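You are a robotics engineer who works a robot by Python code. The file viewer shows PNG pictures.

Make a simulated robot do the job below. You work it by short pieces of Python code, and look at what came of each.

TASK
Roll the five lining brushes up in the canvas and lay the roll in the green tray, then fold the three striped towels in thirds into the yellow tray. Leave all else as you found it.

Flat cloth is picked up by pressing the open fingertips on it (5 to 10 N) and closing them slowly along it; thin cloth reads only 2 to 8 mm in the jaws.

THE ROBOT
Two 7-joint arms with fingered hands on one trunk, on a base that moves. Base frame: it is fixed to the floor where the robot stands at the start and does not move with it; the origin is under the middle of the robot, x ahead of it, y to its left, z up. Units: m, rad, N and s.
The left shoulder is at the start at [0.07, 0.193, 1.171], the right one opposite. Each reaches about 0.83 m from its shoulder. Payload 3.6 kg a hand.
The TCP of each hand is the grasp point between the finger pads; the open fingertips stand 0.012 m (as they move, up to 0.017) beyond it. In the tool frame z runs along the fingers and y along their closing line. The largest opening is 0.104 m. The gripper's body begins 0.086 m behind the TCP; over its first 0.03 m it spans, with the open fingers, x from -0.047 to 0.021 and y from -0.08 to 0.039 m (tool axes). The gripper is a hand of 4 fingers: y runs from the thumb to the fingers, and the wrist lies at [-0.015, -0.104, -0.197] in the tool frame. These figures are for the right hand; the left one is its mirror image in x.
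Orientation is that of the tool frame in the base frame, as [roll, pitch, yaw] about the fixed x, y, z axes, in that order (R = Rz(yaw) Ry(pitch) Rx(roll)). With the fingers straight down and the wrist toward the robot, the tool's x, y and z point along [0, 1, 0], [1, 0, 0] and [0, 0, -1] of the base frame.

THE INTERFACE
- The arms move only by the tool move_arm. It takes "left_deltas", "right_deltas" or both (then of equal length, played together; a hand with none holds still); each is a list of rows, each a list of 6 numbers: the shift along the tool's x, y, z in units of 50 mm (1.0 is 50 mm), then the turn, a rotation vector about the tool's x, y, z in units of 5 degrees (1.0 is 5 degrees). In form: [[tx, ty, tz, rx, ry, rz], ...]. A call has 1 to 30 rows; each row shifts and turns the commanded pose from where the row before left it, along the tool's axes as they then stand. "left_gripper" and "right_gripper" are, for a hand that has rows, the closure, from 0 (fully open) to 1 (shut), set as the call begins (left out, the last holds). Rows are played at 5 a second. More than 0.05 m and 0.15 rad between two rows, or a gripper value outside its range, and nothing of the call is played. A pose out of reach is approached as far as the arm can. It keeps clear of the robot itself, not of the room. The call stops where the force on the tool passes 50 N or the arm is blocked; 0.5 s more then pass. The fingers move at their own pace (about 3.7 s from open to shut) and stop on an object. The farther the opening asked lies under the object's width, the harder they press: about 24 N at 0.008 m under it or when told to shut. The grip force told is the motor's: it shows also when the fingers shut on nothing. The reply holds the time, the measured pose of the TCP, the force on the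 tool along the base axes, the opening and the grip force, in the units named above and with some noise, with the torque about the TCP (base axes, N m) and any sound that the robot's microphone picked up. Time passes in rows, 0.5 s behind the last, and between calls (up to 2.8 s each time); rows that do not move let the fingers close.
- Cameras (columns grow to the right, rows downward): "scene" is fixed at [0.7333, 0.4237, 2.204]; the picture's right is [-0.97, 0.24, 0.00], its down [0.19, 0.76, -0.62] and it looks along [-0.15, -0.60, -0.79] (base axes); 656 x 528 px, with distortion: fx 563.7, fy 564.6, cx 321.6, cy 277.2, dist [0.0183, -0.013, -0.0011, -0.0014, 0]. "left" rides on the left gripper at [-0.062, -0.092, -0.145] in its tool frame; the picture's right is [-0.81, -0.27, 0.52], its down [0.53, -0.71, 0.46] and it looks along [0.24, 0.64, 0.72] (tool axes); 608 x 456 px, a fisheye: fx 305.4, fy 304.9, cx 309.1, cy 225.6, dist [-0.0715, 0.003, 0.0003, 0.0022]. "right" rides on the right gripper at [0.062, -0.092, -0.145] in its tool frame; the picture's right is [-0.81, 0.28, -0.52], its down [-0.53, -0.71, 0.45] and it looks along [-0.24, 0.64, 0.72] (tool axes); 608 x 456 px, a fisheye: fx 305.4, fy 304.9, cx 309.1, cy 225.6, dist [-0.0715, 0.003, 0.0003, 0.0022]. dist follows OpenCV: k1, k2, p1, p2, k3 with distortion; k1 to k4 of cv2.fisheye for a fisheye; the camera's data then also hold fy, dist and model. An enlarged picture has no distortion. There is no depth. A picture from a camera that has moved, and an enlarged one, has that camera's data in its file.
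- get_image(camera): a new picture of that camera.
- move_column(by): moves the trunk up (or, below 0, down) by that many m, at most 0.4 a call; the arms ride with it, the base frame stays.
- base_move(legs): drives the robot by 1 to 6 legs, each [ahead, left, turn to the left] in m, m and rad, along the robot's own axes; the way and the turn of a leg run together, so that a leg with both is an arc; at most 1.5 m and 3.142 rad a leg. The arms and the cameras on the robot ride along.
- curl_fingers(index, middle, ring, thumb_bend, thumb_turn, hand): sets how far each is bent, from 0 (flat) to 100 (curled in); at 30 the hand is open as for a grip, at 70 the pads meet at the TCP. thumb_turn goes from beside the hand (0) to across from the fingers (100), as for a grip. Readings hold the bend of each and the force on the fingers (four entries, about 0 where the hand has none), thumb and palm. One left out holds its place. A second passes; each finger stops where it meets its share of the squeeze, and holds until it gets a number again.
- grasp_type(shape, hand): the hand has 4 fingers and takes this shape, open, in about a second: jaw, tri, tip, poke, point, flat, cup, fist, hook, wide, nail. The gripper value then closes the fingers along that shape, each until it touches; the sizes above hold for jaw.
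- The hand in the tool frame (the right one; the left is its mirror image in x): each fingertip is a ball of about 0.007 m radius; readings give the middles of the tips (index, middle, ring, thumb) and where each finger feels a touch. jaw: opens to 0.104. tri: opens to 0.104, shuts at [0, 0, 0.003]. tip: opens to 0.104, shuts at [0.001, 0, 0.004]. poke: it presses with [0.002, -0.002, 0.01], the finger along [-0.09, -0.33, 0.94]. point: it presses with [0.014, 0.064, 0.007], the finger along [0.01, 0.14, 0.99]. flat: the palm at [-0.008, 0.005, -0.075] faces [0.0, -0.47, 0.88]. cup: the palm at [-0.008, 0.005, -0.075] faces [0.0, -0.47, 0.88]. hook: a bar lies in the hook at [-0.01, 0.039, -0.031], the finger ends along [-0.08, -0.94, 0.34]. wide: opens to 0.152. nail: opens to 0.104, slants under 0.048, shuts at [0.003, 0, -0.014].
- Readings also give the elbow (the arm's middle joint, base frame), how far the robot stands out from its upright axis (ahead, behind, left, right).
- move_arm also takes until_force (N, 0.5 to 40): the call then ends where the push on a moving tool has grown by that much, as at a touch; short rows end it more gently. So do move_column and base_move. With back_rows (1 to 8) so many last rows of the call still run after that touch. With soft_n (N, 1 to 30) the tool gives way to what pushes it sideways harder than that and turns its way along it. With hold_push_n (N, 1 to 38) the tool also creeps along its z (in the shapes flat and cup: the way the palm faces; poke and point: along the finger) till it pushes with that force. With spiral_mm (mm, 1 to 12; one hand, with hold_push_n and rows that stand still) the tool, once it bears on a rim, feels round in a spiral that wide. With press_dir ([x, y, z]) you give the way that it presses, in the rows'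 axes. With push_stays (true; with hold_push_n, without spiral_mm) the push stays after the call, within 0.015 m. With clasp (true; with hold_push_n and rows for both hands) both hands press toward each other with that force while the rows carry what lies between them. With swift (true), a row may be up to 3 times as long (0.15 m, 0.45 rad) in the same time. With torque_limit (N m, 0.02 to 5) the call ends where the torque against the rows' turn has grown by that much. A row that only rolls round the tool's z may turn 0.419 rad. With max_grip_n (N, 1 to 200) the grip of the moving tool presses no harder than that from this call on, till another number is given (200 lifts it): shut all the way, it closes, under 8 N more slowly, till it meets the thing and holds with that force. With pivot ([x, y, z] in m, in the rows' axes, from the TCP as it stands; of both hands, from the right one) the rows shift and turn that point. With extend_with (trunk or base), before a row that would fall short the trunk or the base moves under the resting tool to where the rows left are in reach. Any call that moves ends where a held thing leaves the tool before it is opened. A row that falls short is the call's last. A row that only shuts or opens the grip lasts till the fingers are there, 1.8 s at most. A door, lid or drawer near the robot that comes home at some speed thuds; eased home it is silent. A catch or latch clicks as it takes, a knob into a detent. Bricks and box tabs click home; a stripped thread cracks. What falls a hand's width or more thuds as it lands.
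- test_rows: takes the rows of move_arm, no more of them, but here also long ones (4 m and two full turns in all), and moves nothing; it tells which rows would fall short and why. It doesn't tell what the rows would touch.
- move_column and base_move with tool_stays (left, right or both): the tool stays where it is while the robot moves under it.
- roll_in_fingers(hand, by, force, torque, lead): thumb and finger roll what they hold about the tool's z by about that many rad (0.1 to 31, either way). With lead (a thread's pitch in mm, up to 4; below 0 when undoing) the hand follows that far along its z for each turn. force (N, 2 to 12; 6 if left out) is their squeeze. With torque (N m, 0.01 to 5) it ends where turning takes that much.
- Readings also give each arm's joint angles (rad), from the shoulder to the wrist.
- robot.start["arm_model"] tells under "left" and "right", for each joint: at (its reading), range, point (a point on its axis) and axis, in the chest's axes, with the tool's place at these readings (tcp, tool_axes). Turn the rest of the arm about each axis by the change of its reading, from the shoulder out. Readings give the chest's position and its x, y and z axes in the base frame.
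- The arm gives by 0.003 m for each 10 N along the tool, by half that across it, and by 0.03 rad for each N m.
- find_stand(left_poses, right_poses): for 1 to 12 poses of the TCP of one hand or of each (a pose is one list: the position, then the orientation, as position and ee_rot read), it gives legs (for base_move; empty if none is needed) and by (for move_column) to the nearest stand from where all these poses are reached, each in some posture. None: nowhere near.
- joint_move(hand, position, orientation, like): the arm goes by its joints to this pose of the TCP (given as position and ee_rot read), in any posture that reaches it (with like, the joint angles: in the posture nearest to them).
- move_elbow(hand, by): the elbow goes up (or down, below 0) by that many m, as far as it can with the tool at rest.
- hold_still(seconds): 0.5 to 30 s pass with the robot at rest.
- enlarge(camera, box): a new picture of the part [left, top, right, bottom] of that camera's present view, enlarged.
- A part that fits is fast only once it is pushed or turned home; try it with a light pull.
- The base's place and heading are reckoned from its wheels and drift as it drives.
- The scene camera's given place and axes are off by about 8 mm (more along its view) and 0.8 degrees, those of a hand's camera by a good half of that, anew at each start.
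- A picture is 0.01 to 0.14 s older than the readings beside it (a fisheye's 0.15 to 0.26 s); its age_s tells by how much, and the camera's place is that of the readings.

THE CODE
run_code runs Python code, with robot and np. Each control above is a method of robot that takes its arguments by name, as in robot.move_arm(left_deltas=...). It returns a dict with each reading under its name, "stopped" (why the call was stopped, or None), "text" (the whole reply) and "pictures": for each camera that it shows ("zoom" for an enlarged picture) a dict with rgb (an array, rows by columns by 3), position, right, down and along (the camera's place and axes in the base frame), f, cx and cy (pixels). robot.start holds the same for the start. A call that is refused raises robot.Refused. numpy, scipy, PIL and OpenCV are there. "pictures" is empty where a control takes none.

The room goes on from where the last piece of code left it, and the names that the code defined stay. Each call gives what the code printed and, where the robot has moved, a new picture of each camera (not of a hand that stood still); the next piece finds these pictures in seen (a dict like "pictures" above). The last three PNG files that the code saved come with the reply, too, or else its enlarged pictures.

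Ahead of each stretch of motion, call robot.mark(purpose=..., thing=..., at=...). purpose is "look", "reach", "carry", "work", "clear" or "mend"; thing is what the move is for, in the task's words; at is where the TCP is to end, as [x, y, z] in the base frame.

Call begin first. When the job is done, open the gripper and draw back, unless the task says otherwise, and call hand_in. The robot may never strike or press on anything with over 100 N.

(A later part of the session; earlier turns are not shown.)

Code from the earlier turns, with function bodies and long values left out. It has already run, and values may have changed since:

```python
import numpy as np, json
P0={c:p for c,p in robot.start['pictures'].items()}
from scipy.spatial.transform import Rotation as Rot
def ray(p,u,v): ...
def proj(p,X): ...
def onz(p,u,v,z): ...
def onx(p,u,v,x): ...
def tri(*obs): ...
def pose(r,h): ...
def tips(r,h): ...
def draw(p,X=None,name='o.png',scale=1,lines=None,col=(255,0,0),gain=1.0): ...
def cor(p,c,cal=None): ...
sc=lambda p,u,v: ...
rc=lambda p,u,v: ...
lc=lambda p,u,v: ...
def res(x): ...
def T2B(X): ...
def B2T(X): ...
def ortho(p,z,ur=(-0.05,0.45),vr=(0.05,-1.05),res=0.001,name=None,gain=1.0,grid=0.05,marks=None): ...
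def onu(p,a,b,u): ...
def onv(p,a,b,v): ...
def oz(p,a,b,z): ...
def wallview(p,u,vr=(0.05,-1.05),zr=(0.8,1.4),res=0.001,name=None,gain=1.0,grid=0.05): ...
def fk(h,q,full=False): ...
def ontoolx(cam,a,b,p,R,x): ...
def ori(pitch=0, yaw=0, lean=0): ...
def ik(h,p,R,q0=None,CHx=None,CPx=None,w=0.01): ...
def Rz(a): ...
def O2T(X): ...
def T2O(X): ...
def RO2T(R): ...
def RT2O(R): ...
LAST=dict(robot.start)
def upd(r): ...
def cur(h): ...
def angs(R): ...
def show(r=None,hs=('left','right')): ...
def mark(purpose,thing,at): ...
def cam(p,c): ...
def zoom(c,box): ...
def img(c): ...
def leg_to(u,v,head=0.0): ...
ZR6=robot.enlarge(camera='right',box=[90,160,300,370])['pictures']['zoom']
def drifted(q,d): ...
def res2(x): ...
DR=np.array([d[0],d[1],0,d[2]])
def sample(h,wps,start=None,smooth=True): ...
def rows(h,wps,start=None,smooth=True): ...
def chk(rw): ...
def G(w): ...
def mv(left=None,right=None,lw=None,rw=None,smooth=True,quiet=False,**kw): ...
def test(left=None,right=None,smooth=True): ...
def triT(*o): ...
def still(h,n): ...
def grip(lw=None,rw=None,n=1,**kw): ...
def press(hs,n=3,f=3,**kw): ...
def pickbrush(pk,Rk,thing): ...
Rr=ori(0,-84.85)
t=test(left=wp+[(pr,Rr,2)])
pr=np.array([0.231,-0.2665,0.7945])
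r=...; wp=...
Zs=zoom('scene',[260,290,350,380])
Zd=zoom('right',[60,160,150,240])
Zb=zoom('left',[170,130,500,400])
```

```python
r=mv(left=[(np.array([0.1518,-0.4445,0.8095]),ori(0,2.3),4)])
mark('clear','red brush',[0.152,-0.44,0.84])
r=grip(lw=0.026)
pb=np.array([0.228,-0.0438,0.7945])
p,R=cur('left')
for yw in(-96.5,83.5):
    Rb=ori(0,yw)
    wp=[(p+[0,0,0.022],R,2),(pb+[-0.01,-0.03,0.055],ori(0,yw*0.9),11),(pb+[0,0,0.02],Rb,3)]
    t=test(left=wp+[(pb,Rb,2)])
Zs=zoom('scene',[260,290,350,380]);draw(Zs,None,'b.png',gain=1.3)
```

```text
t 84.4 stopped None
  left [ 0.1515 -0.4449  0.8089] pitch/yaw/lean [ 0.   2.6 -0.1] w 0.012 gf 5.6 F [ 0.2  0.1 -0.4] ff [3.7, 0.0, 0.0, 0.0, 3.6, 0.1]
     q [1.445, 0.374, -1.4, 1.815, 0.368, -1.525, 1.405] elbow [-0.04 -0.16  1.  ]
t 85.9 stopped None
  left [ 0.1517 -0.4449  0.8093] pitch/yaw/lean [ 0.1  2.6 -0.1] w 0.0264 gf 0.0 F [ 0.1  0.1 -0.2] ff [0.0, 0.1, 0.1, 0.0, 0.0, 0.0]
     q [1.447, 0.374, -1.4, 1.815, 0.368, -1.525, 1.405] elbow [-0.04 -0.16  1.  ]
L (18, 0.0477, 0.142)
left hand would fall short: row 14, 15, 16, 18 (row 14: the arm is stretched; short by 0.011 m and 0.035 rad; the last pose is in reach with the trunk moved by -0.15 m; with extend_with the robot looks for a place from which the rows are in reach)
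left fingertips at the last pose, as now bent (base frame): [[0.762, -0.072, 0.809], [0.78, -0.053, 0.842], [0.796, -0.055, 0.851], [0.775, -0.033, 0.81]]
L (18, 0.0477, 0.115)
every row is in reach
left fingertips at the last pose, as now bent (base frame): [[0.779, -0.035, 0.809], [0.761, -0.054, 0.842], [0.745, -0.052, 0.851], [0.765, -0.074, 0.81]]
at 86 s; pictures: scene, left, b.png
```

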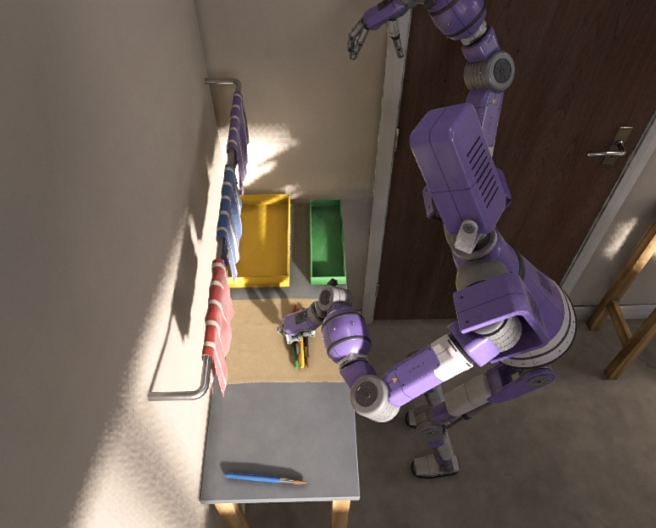

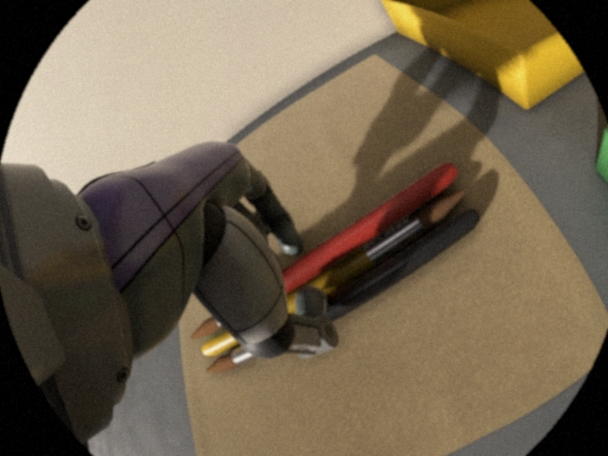

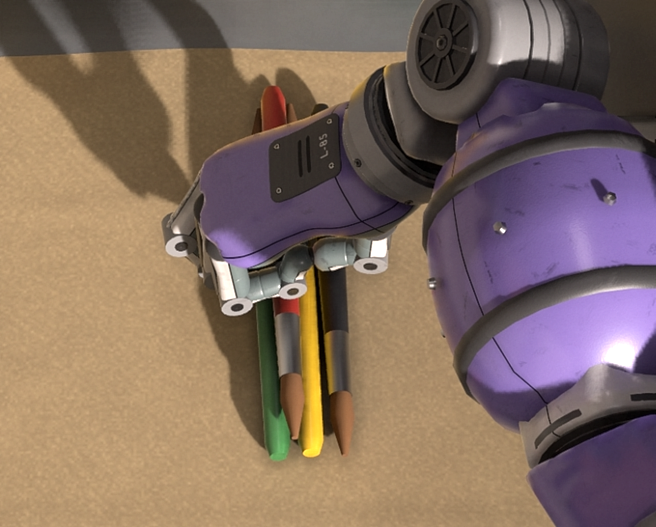

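```python
pb=np.array([0.2265,-0.0436,0.7945]);Rb=ori(0,83.5)
wp=[(p+[0,0,0.022],R,2),(pb+[-0.01,-0.03,0.055],ori(0,75),12),(pb+[0,0,0.02],Rb,3)]
mark('reach','blue brush',pb)
r=mv(left=wp)
Zb=zoom('left',[170,130,500,400]);
ortho(Zb,0.8055,ur=(0.1,0.38),vr=(0.04,-0.16),res=0.0004,name='a.png',gain=1.6,grid=0.02,marks=O2T(tips(LAST,'left'))[[0,3]]);
Zs=zoom('scene',[200,290,370,500]);ortho(Zs,0.807,ur=(0,0.38),vr=(0,-0.62),res=0.0007,name='b.png',gain=1.4);
```

```text
t 90.0 stopped None
  left [ 0.2278 -0.0427  0.8146] pitch/yaw/lean [ 0.2 83.2  0.3] w 0.0264 gf 0.0 F [0.1 0.4 0. ] ff [0.0, 0.1, 0.1, 0.1, 0.1, 0.0]
     q [1.436, 0.717, -1.025, 1.241, 0.485, -1.703, 1.824] elbow [-0.07 -0.06  1.04]
at 90 s; pictures: scene, left, a.png, b.png
```

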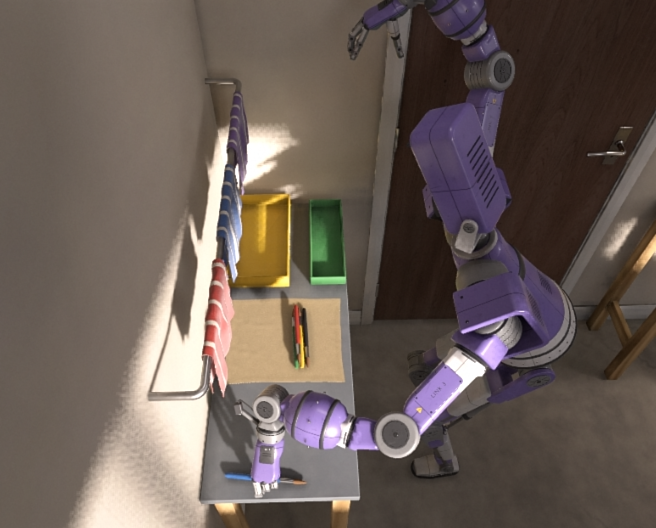

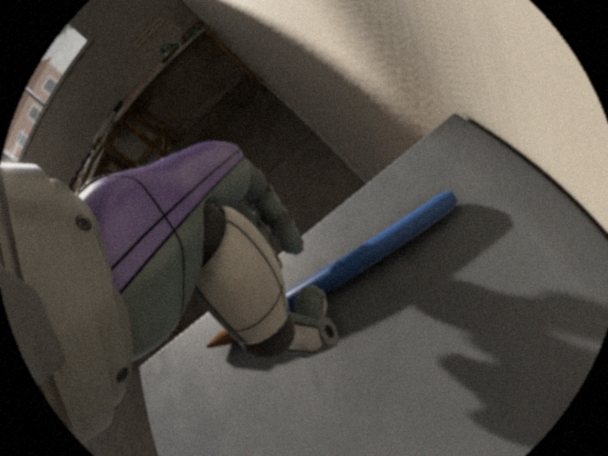

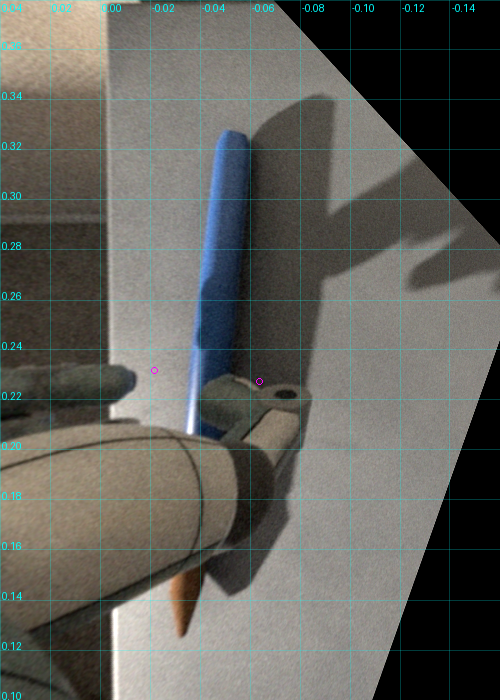

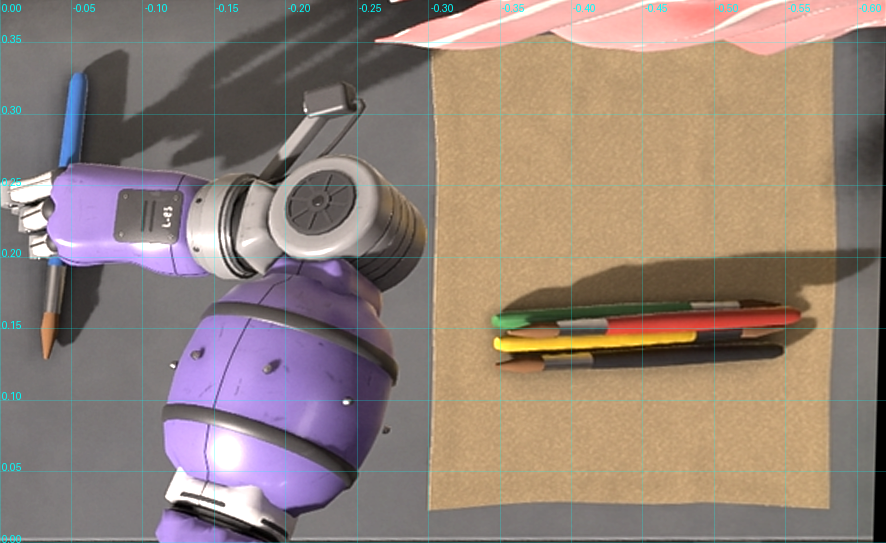

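```python
pb=np.array([0.226,-0.043,0.7945])
if pickbrush(pb,Rb,'blue brush'):
    p,R=cur('left');Rp=ori(18,2.3)
    pt=np.array([0.1425,-0.4445,0.817])
    wp=[(p+[0,0,0.024],R,3),(p+[-0.01,-0.04,0.055],ori(2,72),3),(pt+[0.0,0.02,0.04],ori(16,6),12),(pt+[0,0,0.008],Rp,3)]
    print(chk(rows('left',wp)))
    mark('carry','blue brush',pt)
    r=mv(left=wp);print(r['left_fingertips'],r.get('left_touch'))
Zs=zoom('scene',[260,290,350,380]);draw(Zs,None,'b.png',gain=1.3)
Zd=zoom('right',[60,160,150,240]);draw(Zd,None,'c.png',gain=1.5)
Zb=zoom('left',[170,130,500,400]);ortho(Zb,0.838,ur=(0.06,0.22),vr=(-0.3,-0.6),res=0.0004,name='a.png',gain=1.6,grid=0.02);
```

```text
t 92.3 stopped None
  left [ 0.226  -0.0434  0.7929] pitch/yaw/lean [-0.1 83.5 -0.1] w 0.0264 gf 0.0 F [0.1 0.5 1.7] ff [1.6, 0.1, 0.1, 0.0, 0.1, 0.0]
     q [1.401, 0.702, -1.025, 1.21, 0.468, -1.658, 1.845] elbow [-0.08 -0.06  1.03]
[[-0.0059, 0.0157, -0.0066], None, None, None]
t 94.4 stopped None
  left [ 0.2263 -0.0437  0.7925] pitch/yaw/lean [ 0.  83.5 -0.2] w 0.0128 gf 5.0 F [-0.5  0.4  4.3] ff [7.5, 0.0, 0.1, 0.0, 5.2, 0.0]
     q [1.401, 0.7, -1.023, 1.208, 0.466, -1.656, 1.847] elbow [-0.07 -0.06  1.03]
[[-0.0029, 0.0125, -0.0153], [0.0087, -0.0026, -0.0571], [0.0255, -0.0058, -0.0641], [-0.0026, -0.0139, -0.0151]] [[-0.0041, 0.0109, -0.0118], None, None, [-0.0031, -0.0086, -0.014]]
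(21, 0.037, 0.098)
t 99.0 stopped None
  left [ 0.1435 -0.4455  0.8248] pitch/yaw/lean [18.   2.3 -0.1] w 0.0108 gf 5.3 F [-0.1 -0.3 -0.5] ff [3.9, 0.0, 0.0, 0.1, 3.8, 0.0]
     q [1.412, 0.4, -1.548, 1.969, -0.024, -1.595, 1.571] elbow [-0.05 -0.15  0.99]
[[-0.0031, 0.0125, -0.0134], [0.0087, -0.0026, -0.0571], [0.0244, -0.0051, -0.064], [-0.0015, -0.0128, -0.0149]] [[-0.0035, 0.0067, -0.0145], None, None, [-0.0015, -0.0081, -0.0136]]
at 99 s; pictures: scene, left, b.png, c.png, a.png
```

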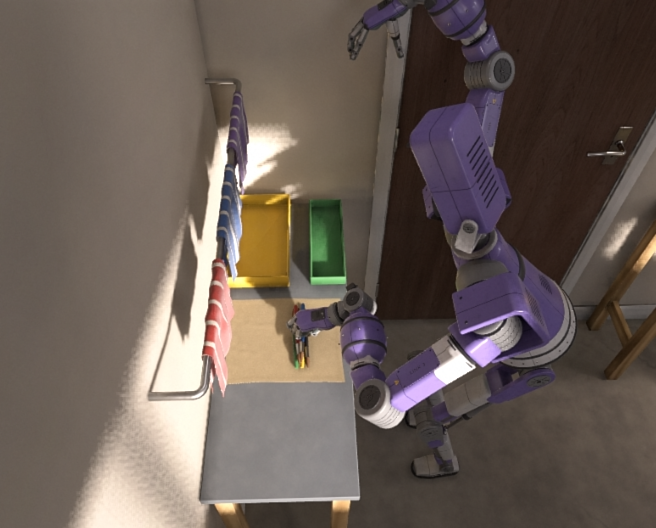

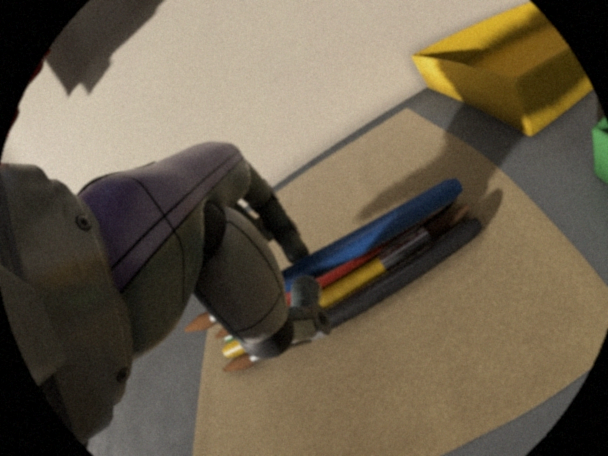

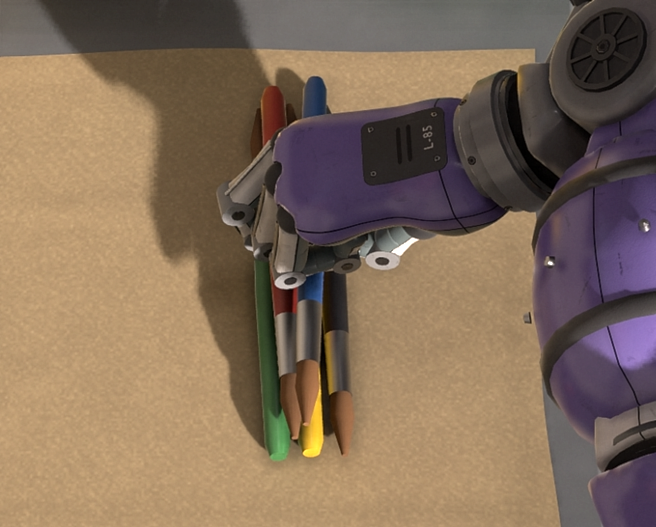

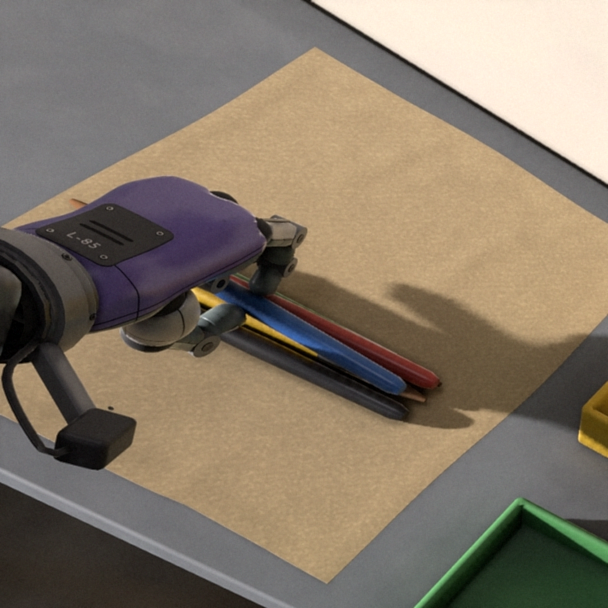

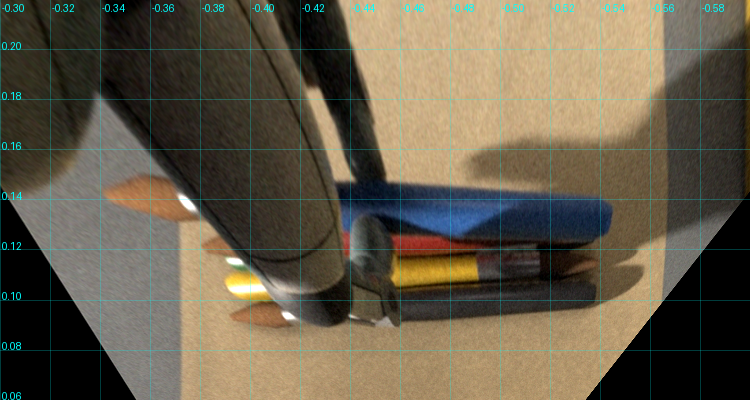

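```python
bt=triT((Zs,305,427),(Zd,72,200));be=triT((Zs,316,78),(Zd,403,387));print(bt,be)
print('red end',triT((Zs,274,87),(Zd,438,383)),'blk end',triT((Zs,320,104),(Zd,408,413)))
for n,a,b,z in [('blktip',345,455,.809),('yelend',312,454,.809),('grnend',279,457,.809),('redtip',296,441,.821),('redend',274,87,.821),('bluetip',305,427,.84),('blueend',316,78,.834)]: print(n,oz(Zs,a,b,z))
```

```text
(array([ 0.1416, -0.3433,  0.839 ]), [0.0, 0.0]) (array([ 0.1383, -0.5445,  0.8363]), [0.0023, 0.0023])
red end (array([ 0.1597, -0.5509,  0.8198]), [0.0017, 0.0017]) blk end (array([ 0.1366, -0.5482,  0.8075]), [0.0016, 0.0016])
blktip [ 0.1237 -0.3445  0.809 ]
yelend [ 0.1393 -0.3454  0.809 ]
grnend [ 0.1549 -0.3442  0.809 ]
redtip [ 0.1464 -0.3459  0.821 ]
redend [ 0.158  -0.5492  0.821 ]
bluetip [ 0.1415 -0.3427  0.84  ]
blueend [ 0.1363 -0.5451  0.834 ]
at 99 s; pictures: none, as the robot has not moved
```

```python
r=mv(left=[(np.array([0.1422,-0.4455,0.820]),ori(18,7.0),2),(np.array([0.1420,-0.4455,0.8165]),ori(18,7.0),2)])
mark('clear','blue brush',[0.142,-0.44,0.86])
r=grip(lw=0.023)
p,R=cur('left')
r=mv(left=[(p+[-0.002,0,0.02],R,2),(np.array([0.115,-0.41,0.875]),ori(8,2),3)])
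Zs=zoom('scene',[260,290,350,380]);draw(Zs,None,'b.png',gain=1.3)
Zd=zoom('right',[60,160,150,240]);draw(Zd,None,'c.png',gain=1.5)
Zb=zoom('left',[170,100,560,420]);ortho(Zb,0.802,ur=(-0.02,0.38),vr=(-0.26,-0.64),res=0.0006,name='a.png',gain=1.4,grid=0.05);
```

```text
t 99.9 stopped None
  left [ 0.1421 -0.4451  0.8176] pitch/yaw/lean [18.1  6.9 -0.2] w 0.0108 gf 5.5 F [-0.3  0.   1.9] ff [6.5, 0.1, 0.1, 0.0, 4.1, 0.1]
     q [1.396, 0.36, -1.555, 1.93, -0.044, -1.663, 1.625] elbow [-0.05 -0.16  0.99]
t 101.5 stopped None
  left [ 0.1419 -0.4448  0.8164] pitch/yaw/lean [18.   6.9 -0.1] w 0.024 gf 0.0 F [-0.  -0.3 -0.2] ff [0.1, 0.0, 0.0, 0.0, 0.1, 0.0]
     q [1.396, 0.36, -1.557, 1.929, -0.044, -1.662, 1.625] elbow [-0.05 -0.16  0.99]
t 103.1 stopped None
  left [ 0.1153 -0.4099  0.875 ] pitch/yaw/lean [8.  2.1 0.2] w 0.0236 gf 0.0 F [0.2 0.  0.3] ff [0.0, 0.0, 0.0, 0.2, 0.0, 0.1]
     q [1.477, 0.517, -1.395, 2.173, 0.29, -1.714, 1.466] elbow [-0.04 -0.11  1.02]
at 103 s; pictures: scene, left, b.png, c.png, a.png
```

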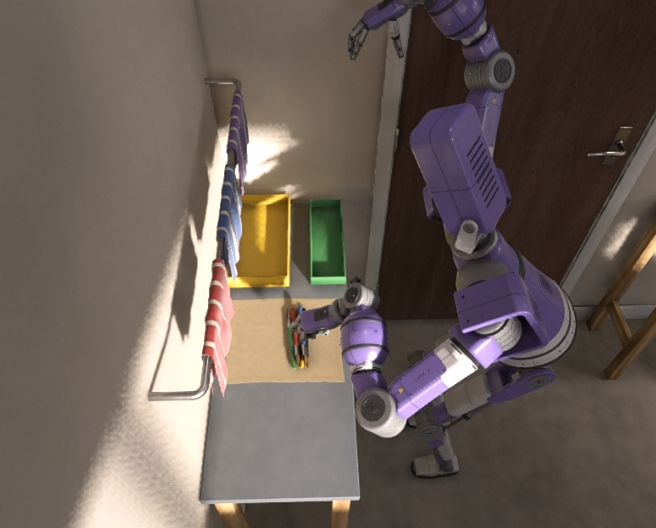

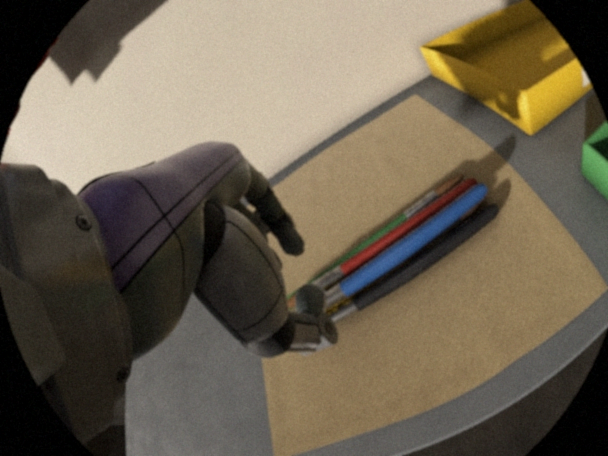

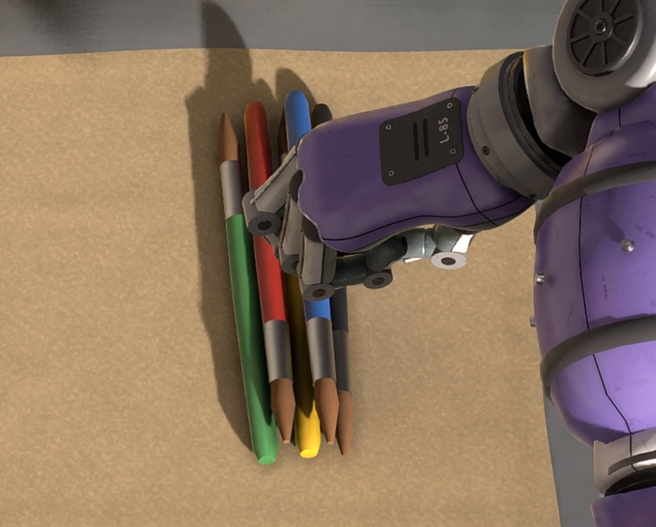

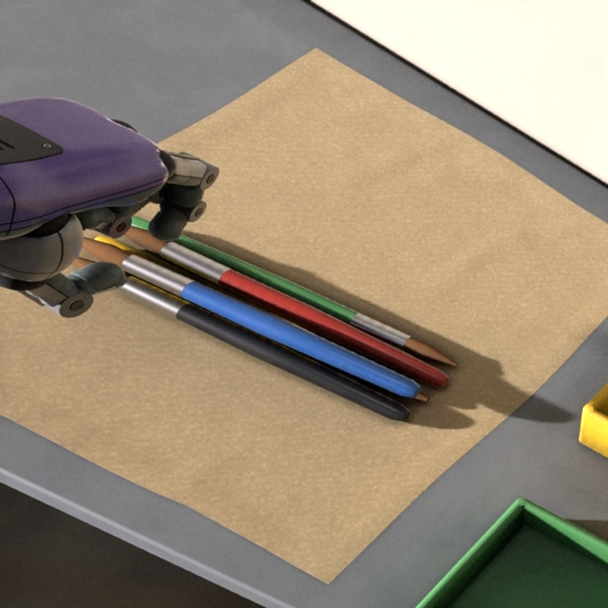

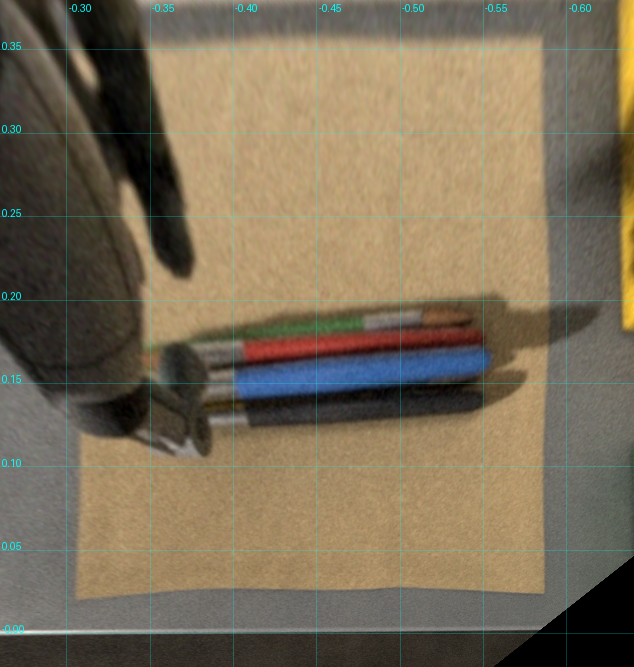

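```python
VC=-0.446;HW=0.095
def LR(u,z,pitch=0,hw=None,vc=None,yaw=0,lean=0,du=0):
    hw=HW if hw is None else hw;vc=VC if vc is None else vc
    return (np.array([u-du,vc+hw,z]),ori(pitch,-yaw,-lean)),(np.array([u+du,vc-hw,z]),ori(pitch,yaw,lean))
def both(lst):
    L=[];R=[]
    for (l,r_),n in lst: L.append((*l,n));R.append((*r_,n))
    return dict(left=L,right=R)
print(cur('right'),O2T(LAST['right_elbow']))
l,r_=LR(0.052,0.835)
Lw=[(np.array([0.075,-0.35,0.875]),ori(),6),(np.array([0.058,-0.35,0.86]),ori(),11),(*l,5)]
Rw=[(np.array([0.035,-0.66,1.33]),ori(),7),(np.array([0.06,-0.565,0.97]),ori(),10),(*r_,5)]
t=test(left=Lw,right=Rw)
```

```text
(array([-0.0622, -0.8836,  1.4222]), array([[-0.0065,  1.    , -0.0004],
       [ 1.    ,  0.0065, -0.002 ],
       [-0.002 , -0.0004, -1.    ]])) [-0.3412 -0.8417  1.396 ]
L (22, 0.0163, 0.024)
R (22, 0.0451, 0.001)
every row is in reach
left fingertips at the last pose, as now bent (base frame): [[0.549, -0.323, 0.849], [0.529, -0.307, 0.882], [0.53, -0.291, 0.891], [0.512, -0.316, 0.85]]
right fingertips at the last pose, as now bent (base frame): [[0.55, -0.508, 0.832], [0.547, -0.525, 0.831], [0.544, -0.542, 0.835], [0.434, -0.49, 0.833]]
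at 103 s; pictures: scene
```

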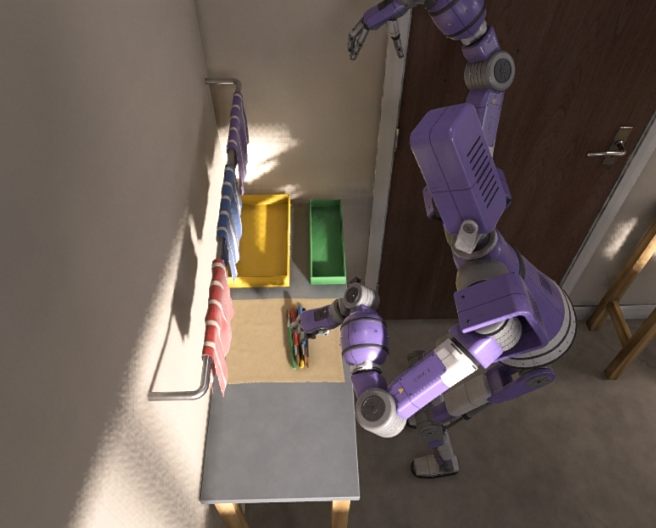

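```python
mark('reach','canvas',l[0])
r=upd(robot.grasp_type(shape='jaw',hand='left'))
r=mv(left=Lw,right=Rw,lw=0.024,rw=0.024)
print(r['left_fingertips'],r['right_fingertips'])
Zb=zoom('left',[200,130,560,420]);ortho(Zb,0.802,ur=(-0.02,0.22),vr=(-0.26,-0.64),res=0.0005,name='a.png',gain=1.6,grid=0.02,marks=O2T(tips(LAST,'left')));
Zb=zoom('right',[60,130,420,420]);ortho(Zb,0.802,ur=(-0.02,0.22),vr=(-0.26,-0.64),res=0.0005,name='b.png',gain=1.6,grid=0.02,marks=O2T(tips(LAST,'right')));
```

```text
t 109.2 stopped None
  left [ 0.0515 -0.3507  0.8353] pitch/yaw/lean [-0.3 -0.   0. ] w 0.0244 gf 0.0 F [ 0.1  0.2 -0.3] ff [0.0, 0.1, 0.0, 0.1, 0.0, 0.0]
     q [1.365, 0.761, -1.41, 2.349, 0.349, -1.614, 1.461] elbow [-0.09 -0.05  1.02]
  right [ 0.0516 -0.5401  0.8351] pitch/yaw/lean [-0.2 -0.   0.1] w 0.0224 gf 0.1 F [-0.1 -0.1  0.2] ff [0.1, 0.1, 0.1, 0.0, 0.0, 0.1]
     q [-0.953, 2.505, 0.829, 2.374, 0.485, -1.293, 2.086] elbow [-0.02 -0.8   1.19]
[[-0.0059, 0.0194, 0.0041], [0.0106, 0.0188, 0.0039], [0.0265, 0.0204, -0.0002], [0.0001, -0.0202, 0.0027]] [[0.0057, 0.019, 0.0037], [-0.0118, 0.0189, 0.0041], [-0.0271, 0.0189, 0.0], [0.0, -0.0197, 0.0029]]
at 109 s; pictures: scene, right, left, a.png, b.png
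```

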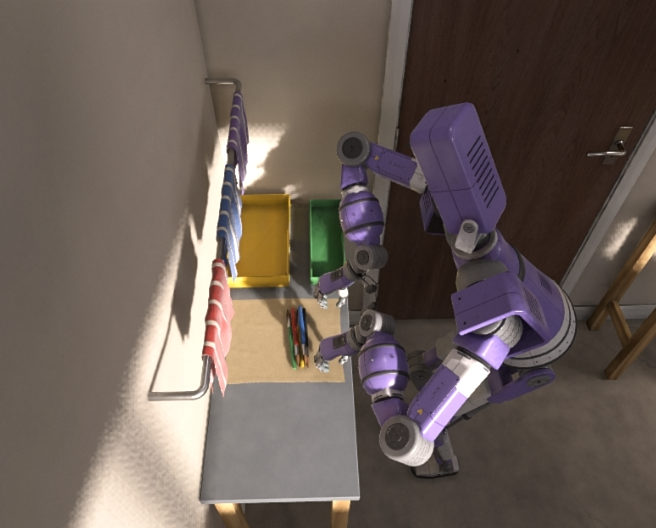

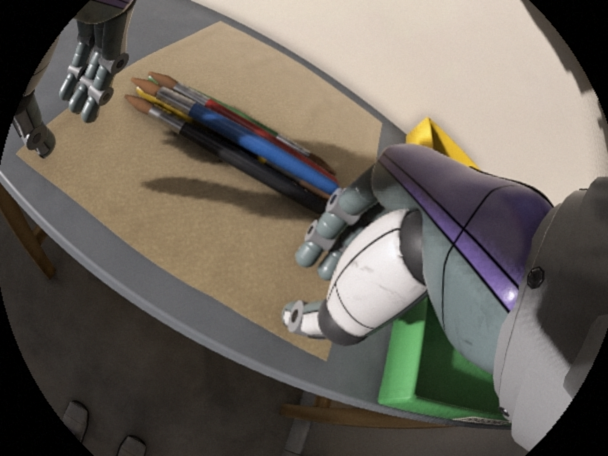

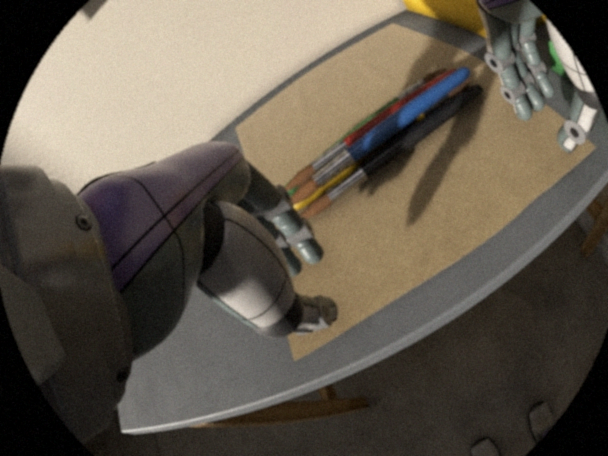

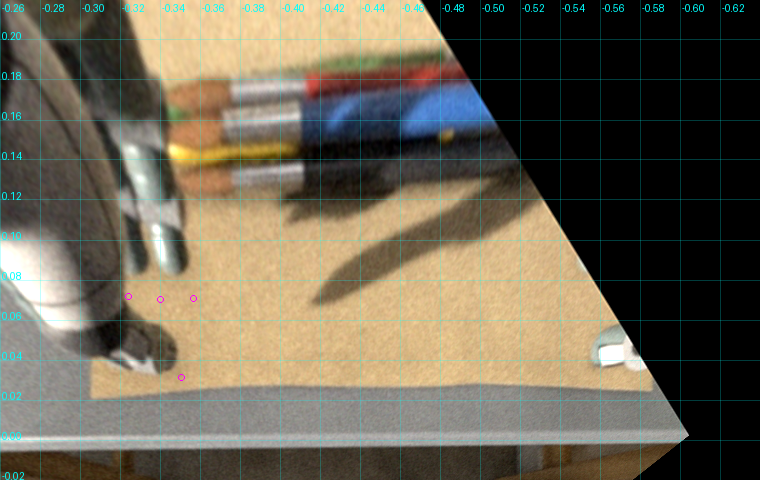

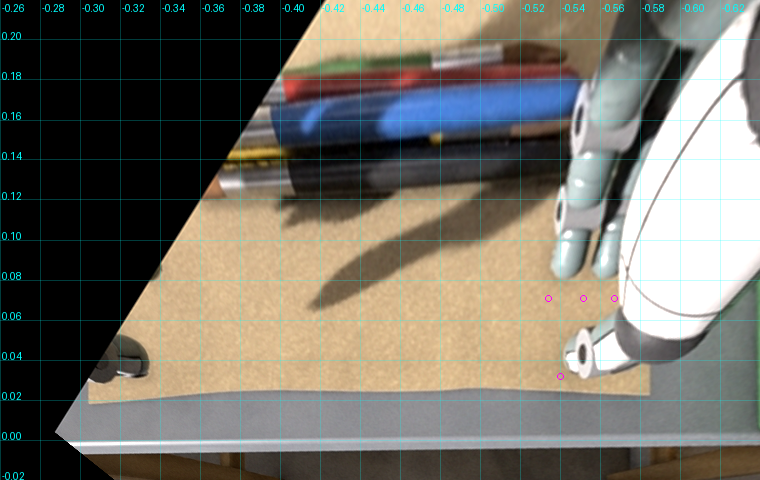

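```python
def chestT():
    return RO2T(np.array(LAST['chest axes']).T),O2T(LAST['chest position'])
def ikT(h,p,R,q0,w=0.01,shift=(0,0,0)):
    A,c=chestT();return ik(h,np.array(p),R,q0,A,c+np.array(shift),w)
A,c=chestT();print(c)
sh=np.array([0.01,0.055,0])
qa,e,el,wr=ikT('right',[0.03,-0.62,0.94],ori(),LAST['right_joint angles']);print(qa,e,el)
for like in ([1.4,0.8,-1.4,2.3,0.35,-1.6,1.46],[0.6,0.4,-0.6,2.3,0,-1.6,0.7]):
    qb,e,el,wr=ikT('right',[0.052,-0.55,0.92],ori(),like,shift=sh);print(qb,e,el)
    for t_ in np.linspace(0,1,9):
        p,R,P,_=fk('right',qa+(qb-qa)*t_,True)
        print('  tcp',(A@p+c+sh).round(3),'elbow',(A@P[3]+c+sh).round(3),'wrist',(A@P[5]+c+sh).round(3))
cS0=cor(P0['scene'],'scene')
print([oz(cS0,a,b,0) for a,b in((376,321),(420,320),(470,319),(510,318),(362,324))])
```

```text
[-0.3016 -0.438   1.1819]
[-0.3273  2.202   0.5749  2.4933  0.9185 -0.9984  1.6877] 0.02647889667115713 [-0.1213 -0.872   1.2903]
[ 1.5215  1.0906 -1.2206  2.4933  0.7428 -1.5406  1.3252] 0.015324009242182229 [-0.1209 -0.8385  1.0954]
  tcp [ 0.059 -0.565  0.938] elbow [-0.111 -0.817  1.29 ] wrist [-0.027 -0.582  1.144]
  tcp [ 0.067 -0.636  0.952] elbow [-0.162 -0.845  1.288] wrist [-0.031 -0.625  1.153]
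  tcp [ 0.061 -0.684  0.955] elbow [-0.205 -0.867  1.267] wrist [-0.04  -0.658  1.153]
  tcp [ 0.051 -0.705  0.947] elbow [-0.234 -0.881  1.232] wrist [-0.048 -0.676  1.145]
  tcp [ 0.045 -0.701  0.932] elbow [-0.245 -0.887  1.19 ] wrist [-0.052 -0.679  1.133]
  tcp [ 0.046 -0.675  0.918] elbow [-0.235 -0.886  1.148] wrist [-0.048 -0.666  1.121]
  tcp [ 0.051 -0.635  0.91 ] elbow [-0.208 -0.877  1.114] wrist [-0.041 -0.64   1.114]
  tcp [ 0.058 -0.59   0.911] elbow [-0.168 -0.861  1.096] wrist [-0.034 -0.605  1.114]
  tcp [ 0.063 -0.549  0.918] elbow [-0.121 -0.839  1.095] wrist [-0.031 -0.564  1.12 ]
[ 0.7816  0.5244 -0.3088  2.4933  0.409  -1.9871  0.6563] 0.01529954970142088 [-0.1648 -0.7233  0.9181]
  tcp [ 0.059 -0.565  0.938] elbow [-0.111 -0.817  1.29 ] wrist [-0.027 -0.582  1.144]
  tcp [ 0.074 -0.634  0.953] elbow [-0.163 -0.854  1.265] wrist [-0.031 -0.624  1.151]
  tcp [ 0.072 -0.686  0.957] elbow [-0.209 -0.878  1.224] wrist [-0.04  -0.655  1.148]
  tcp [ 0.062 -0.716  0.948] elbow [-0.242 -0.887  1.169] wrist [-0.048 -0.674  1.138]
  tcp [ 0.052 -0.722  0.931] elbow [-0.258 -0.881  1.107] wrist [-0.053 -0.678  1.124]
  tcp [ 0.048 -0.704  0.913] elbow [-0.257 -0.861  1.044] wrist [-0.052 -0.668  1.11 ]
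  tcp [ 0.05  -0.666  0.901] elbow [-0.238 -0.826  0.988] wrist [-0.045 -0.643  1.102]
  tcp [ 0.057 -0.612  0.902] elbow [-0.206 -0.78   0.944] wrist [-0.037 -0.608  1.105]
  tcp [ 0.063 -0.549  0.918] elbow [-0.165 -0.723  0.918] wrist [-0.031 -0.564  1.12 ]
[array([-0.1762, -1.0224,  0.    ]), array([-0.3813, -1.0225,  0.    ]), array([-0.6143, -1.0219,  0.    ]), array([-0.8009, -1.0226,  0.    ]), array([-0.11  , -1.0075,  0.    ])]
at 109 s; pictures: none, as the robot has not moved
```

```python
cR6=cam(ZR6,'right')
print(B2T(cR6['position']))
for n,a,b in(('frame foot a',312,580),('frame foot b',322,558),('baseboard',372,470),('frame near edge',313,590)): print(n,oz(cR6,a,b,0.0))
print(LAST['stands out'],(Rz(-LAST['robot x, y, heading'][2])@(np.array(LAST['right_elbow'])-np.r_[LAST['robot x, y, heading'][:2],0])),(Rz(-LAST['robot x, y, heading'][2])@(np.array(LAST['left_elbow'])-np.r_[LAST['robot x, y, heading'][:2],0])))
print(O2T(np.r_[LAST['robot x, y, heading'][:2],0]))
Zs=zoom('scene',[310,110,430,230]);draw(Zs,None,'b.png',gain=1.5)
```

```text
[-0.1517 -0.8259  1.5644]
frame foot a [-0.1449 -1.0284  0.    ]
frame foot b [-0.1063 -1.0246  0.    ]
baseboard [ 0.073  -1.0275  0.    ]
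frame near edge [-0.1588 -1.0399  0.    ]
[0.46, 0.26, 0.45, 0.44] [ 0.3319 -0.3629  1.188 ] [0.2606 0.3843 1.02  ]
[-0.3517 -0.4357  0.    ]
at 109 s; pictures: b.png
```

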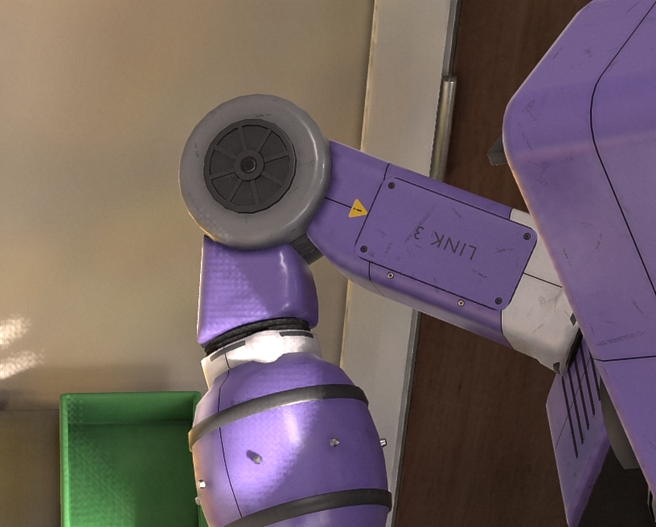

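```python
pa=np.array([0.075,-0.56,0.905])
qa,e,el,wr=ikT('right',pa,ori(),LAST['right_joint angles']);print(qa,e,el)
qb,e,el,wr=ikT('right',pa+[0,0.01,0],ori(),[1.2,0.65,-1.15,2.35,0.3,-1.65,1.2]);print(qb,e,el)
print(np.array([A@fk('right',qa+(qb-qa)*t_)[0]+c for t_ in np.linspace(0,1,7)]))
mark('reach','canvas',[0.052,-0.541,0.815])
r=mv(right=[(pa,ori(),3)])
def jmove(h,p,R,like):
    r=upd(robot.joint_move(hand=h,position=T2O(p).tolist(),orientation=Rot.from_matrix(RT2O(R)).as_euler('xyz').tolist(),like=[float(a) for a in like]));show(r,[h]);return r
r=jmove('right',pa+[0,0.01,0],ori(),qb)
print(r['text'][-300:])
```

```text
[-0.6806  2.406   0.8233  2.4155  0.7141 -1.1801  1.9392] 3.276916733218267e-06 [-0.0478 -0.8225  1.2512]
[ 1.3182  0.8006 -1.0634  2.4071  0.536  -1.7305  1.2652] 4.271147988561404e-06 [-0.0974 -0.8354  1.0246]
[[ 0.075  -0.56    0.905 ]
 [ 0.1022 -0.7145  0.9449]
 [ 0.0752 -0.8097  0.9522]
 [ 0.0467 -0.8246  0.9207]
 [ 0.0464 -0.7656  0.8846]
 [ 0.0646 -0.6614  0.878 ]
 [ 0.075  -0.55    0.905 ]]
t 110.1 stopped None
  right [ 0.0748 -0.5599  0.9062] pitch/yaw/lean [ 0.4 -0.   0.2] w 0.0224 gf 0.0 F [-0.5  0.2 -0.1] ff [0.0, 0.0, 0.0, 0.0, 0.1, 0.1]
     q [-0.716, 2.381, 0.864, 2.421, 0.707, -1.208, 1.915] elbow [-0.05 -0.83  1.24]
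t 114.1 stopped None
  right [ 0.0748 -0.55    0.9052] pitch/yaw/lean [-0.   0.1  0.1] w 0.0224 gf 0.1 F [-0.2 -0.5  0. ] ff [0.0, 0.0, 0.0, 0.1, 0.0, 0.0]
     q [1.368, 0.822, -1.117, 2.409, 0.557, -1.705, 1.3] elbow [-0.09 -0.84  1.03]
ight_elbow: [0.286, -0.763, 1.035]
trunk travel left (down, up): [-0.406, 0.131]
robot x, y, heading: [0.1193, -0.3139, -0.206]
stands out: [0.48, 0.26, 0.45, 0.48]
chest position: [0.1679, -0.3267, 1.1819]
chest axes: [[0.866, -0.1808, -0.4661], [0.2043, 0.9789, -0.0001], [0.4563, -0.0952, 0.8847]]
at 114 s; pictures: scene, right
```

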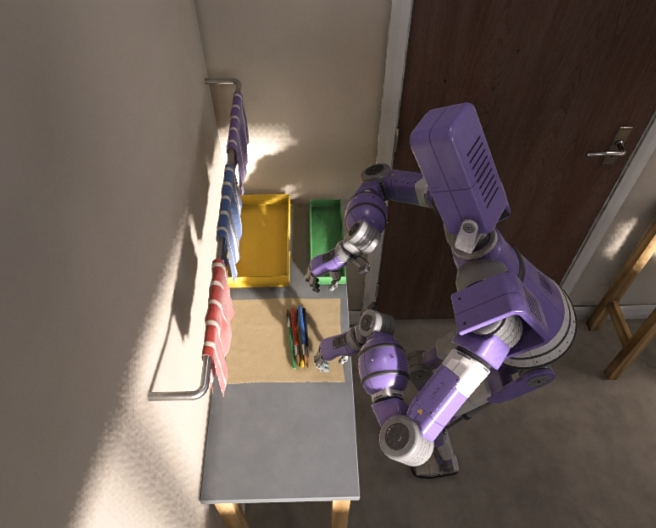

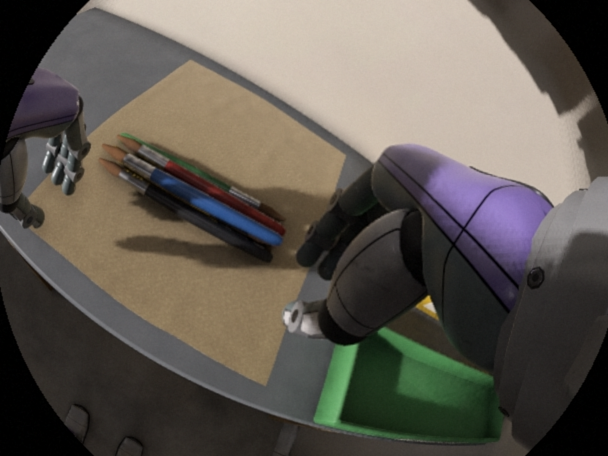

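```python
a=both([(LR(0.053,0.830,1.5,du=0.001),4),(LR(0.053,0.8155,1.5,du=0.001),3)])
fold=both([(LR(0.053,0.8155,1.5,du=0.001),4),(LR(0.07,0.85,-5),4),(LR(0.115,0.873,-20),4),(LR(0.16,0.85,-40),5)])
test(**fold)
r=mv(**a)
r=press(['left','right'],4,7);print(r.get('left_touch'),r.get('right_touch'))
Zb=zoom('left',[240,200,400,380]);draw(Zb,None,'a.png',gain=1.7)
Zb=zoom('right',[220,200,380,380]);draw(Zb,None,'b.png',gain=1.5)
```

```text
L (17, 0.0141, 0.07)
R (17, 0.0366, 0.07)
every row is in reach
left fingertips at the last pose, as now bent (base frame): [[0.648, -0.347, 0.835], [0.652, -0.331, 0.835], [0.658, -0.316, 0.837], [0.621, -0.335, 0.861]]
right fingertips at the last pose, as now bent (base frame): [[0.611, -0.522, 0.835], [0.607, -0.538, 0.835], [0.606, -0.554, 0.838], [0.581, -0.521, 0.86]]
t 115.9 stopped None
  left [ 0.0524 -0.3512  0.8153] pitch/yaw/lean [ 1.5 -0.   0. ] w 0.0244 gf 0.0 F [0.1 0.  0. ] ff [0.0, 0.1, 0.0, 0.0, 0.1, 0.0]
     q [1.319, 0.759, -1.445, 2.318, 0.248, -1.574, 1.473] elbow [-0.1  -0.05  1.01]
  right [ 0.0542 -0.5406  0.8152] pitch/yaw/lean [ 1.5 -0.3  0. ] w 0.0224 gf 0.1 F [-0.3 -0.2  0.4] ff [0.0, 0.1, 0.1, 0.0, 0.0, 0.1]
     q [1.175, 0.808, -1.286, 2.337, 0.222, -1.56, 1.375] elbow [-0.12 -0.84  1.  ]
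t 117.0 stopped None
  left [ 0.0519 -0.3518  0.8125] pitch/yaw/lean [ 1.4 -0.  -0.1] w 0.0252 gf 0.1 F [-0.8  0.9  8.6] ff [0.0, 0.0, 0.1, 0.0, 1.9, 0.0]
     q [1.312, 0.757, -1.445, 2.311, 0.244, -1.564, 1.473] elbow [-0.1  -0.05  1.01]
  right [ 0.0539 -0.5404  0.8131] pitch/yaw/lean [ 1.4 -0.3  0.1] w 0.0232 gf 0.0 F [-0.7 -0.4  6.6] ff [0.0, 0.1, 0.0, 0.0, 0.0, 0.0]
     q [1.171, 0.808, -1.286, 2.33, 0.218, -1.553, 1.374] elbow [-0.13 -0.84  0.99]
[None, None, None, [-0.0023, -0.0225, 0.0117]] None
at 117 s; pictures: scene, right, left, a.png, b.png
```

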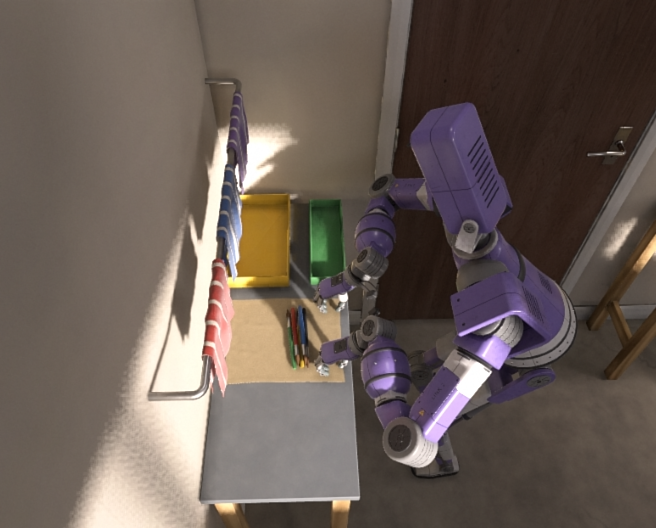

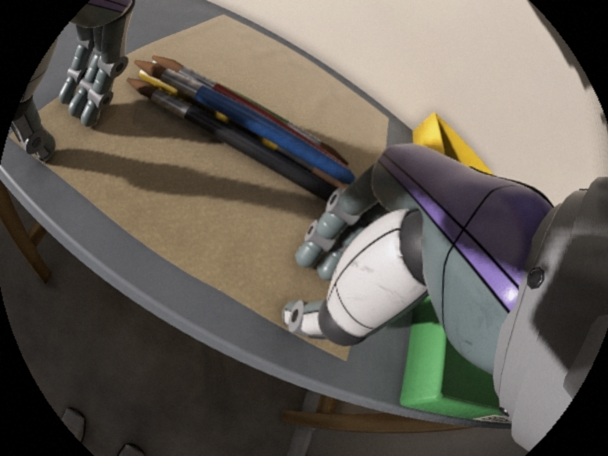

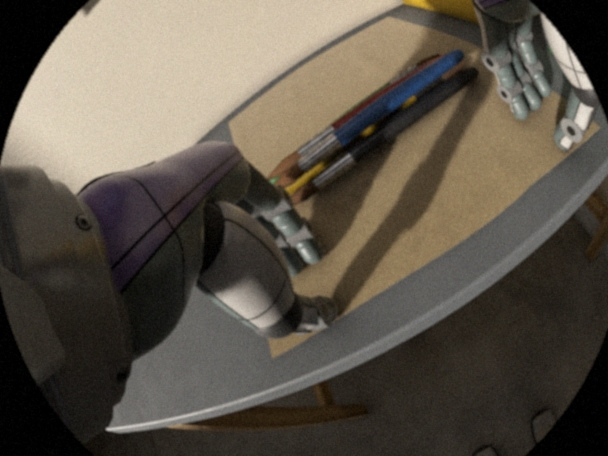

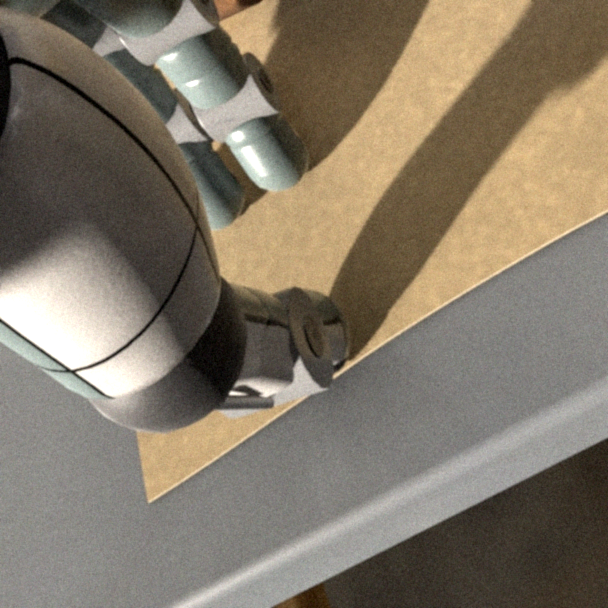

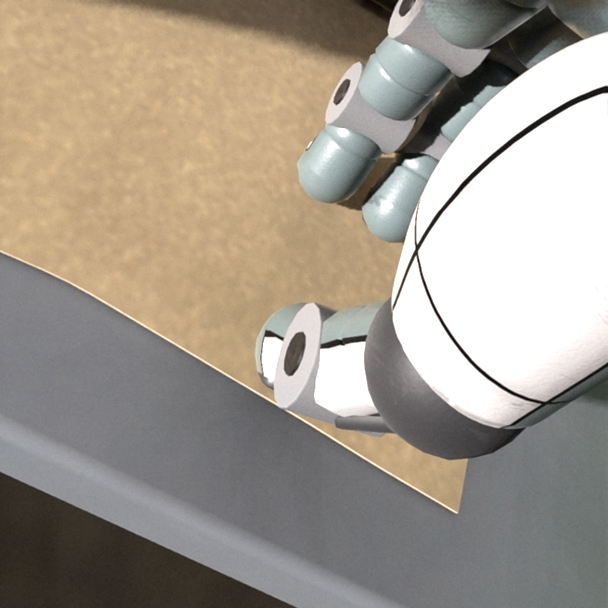

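```python
pl,_=cur('left');pr_,_=cur('right')
r=mv(left=[(pl,ori(-0.3),1),(pl,ori(-0.3),2)],right=[(pr_,ori(-0.3),1),(pr_,ori(-0.3),2)],hold_push_n=8)
print(r.get('left_touch'),r.get('right_touch'))
r=grip(lw=0.0,rw=0.0,n=8,max_grip_n=18,hold_push_n=7)
print(r['left_fingertips'],r['right_fingertips'],r.get('left_touch'),r.get('right_touch'))
Zb=zoom('left',[240,130,560,400]);draw(Zb,None,'a.png',gain=1.5)
Zb=zoom('right',[20,90,380,380]);draw(Zb,None,'b.png',gain=1.4)
Zs=zoom('scene',[270,285,370,395]);draw(Zs,None,'c.png',gain=1.3)
```

```text
t 117.9 stopped None
  left [ 0.0524 -0.3518  0.8126] pitch/yaw/lean [ 0.2 -0.1 -0.2] w 0.0224 gf 0.1 F [-0.6  0.6  8.2] ff [0.0, 0.0, 0.1, 0.0, 1.4, 0.0]
     q [1.319, 0.757, -1.436, 2.302, 0.278, -1.56, 1.464] elbow [-0.1  -0.05  1.01]
  right [ 0.0546 -0.5404  0.8126] pitch/yaw/lean [-0.1  0.1 -0.1] w 0.0244 gf 0.0 F [-0.2 -0.1  6.3] ff [0.4, 0.0, 0.0, 0.0, 0.0, 0.0]
     q [1.18, 0.805, -1.276, 2.318, 0.26, -1.55, 1.358] elbow [-0.12 -0.83  1.  ]
[None, None, None, [-0.0028, -0.023, 0.0123]] [[0.0098, 0.0189, 0.0124], None, None, None]
t 121.1 stopped None
  left [ 0.0519 -0.3521  0.8123] pitch/yaw/lean [ 0.  -0.1  0.1] w 0.0 gf 17.8 F [ 0.  -1.5  6.1] ff [0.0, 0.0, 0.0, 0.0, 0.0, 0.0]
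     q [1.318, 0.752, -1.435, 2.3, 0.279, -1.569, 1.459] elbow [-0.1  -0.05  1.01]
  right [ 0.0541 -0.5395  0.8126] pitch/yaw/lean [-0.3  0.1  0.1] w 0.0 gf 17.8 F [-1.7  2.1  7.3] ff [0.1, 0.0, 0.0, 0.0, 0.1, 0.1]
     q [1.18, 0.803, -1.274, 2.318, 0.265, -1.552, 1.356] elbow [-0.12 -0.83  1.  ]
[[-0.0059, 0.0011, 0.0037], [0.0117, 0.0028, 0.0045], [0.027, -0.0004, -0.0002], [0.0013, -0.0044, 0.0035]] [[0.0066, 0.0031, 0.0038], [-0.0103, 0.0001, 0.0041], [-0.0282, 0.0005, 0.0008], [-0.0009, -0.0079, 0.003]] None None
at 122 s; pictures: scene, right, left, a.png, b.png, c.png
```

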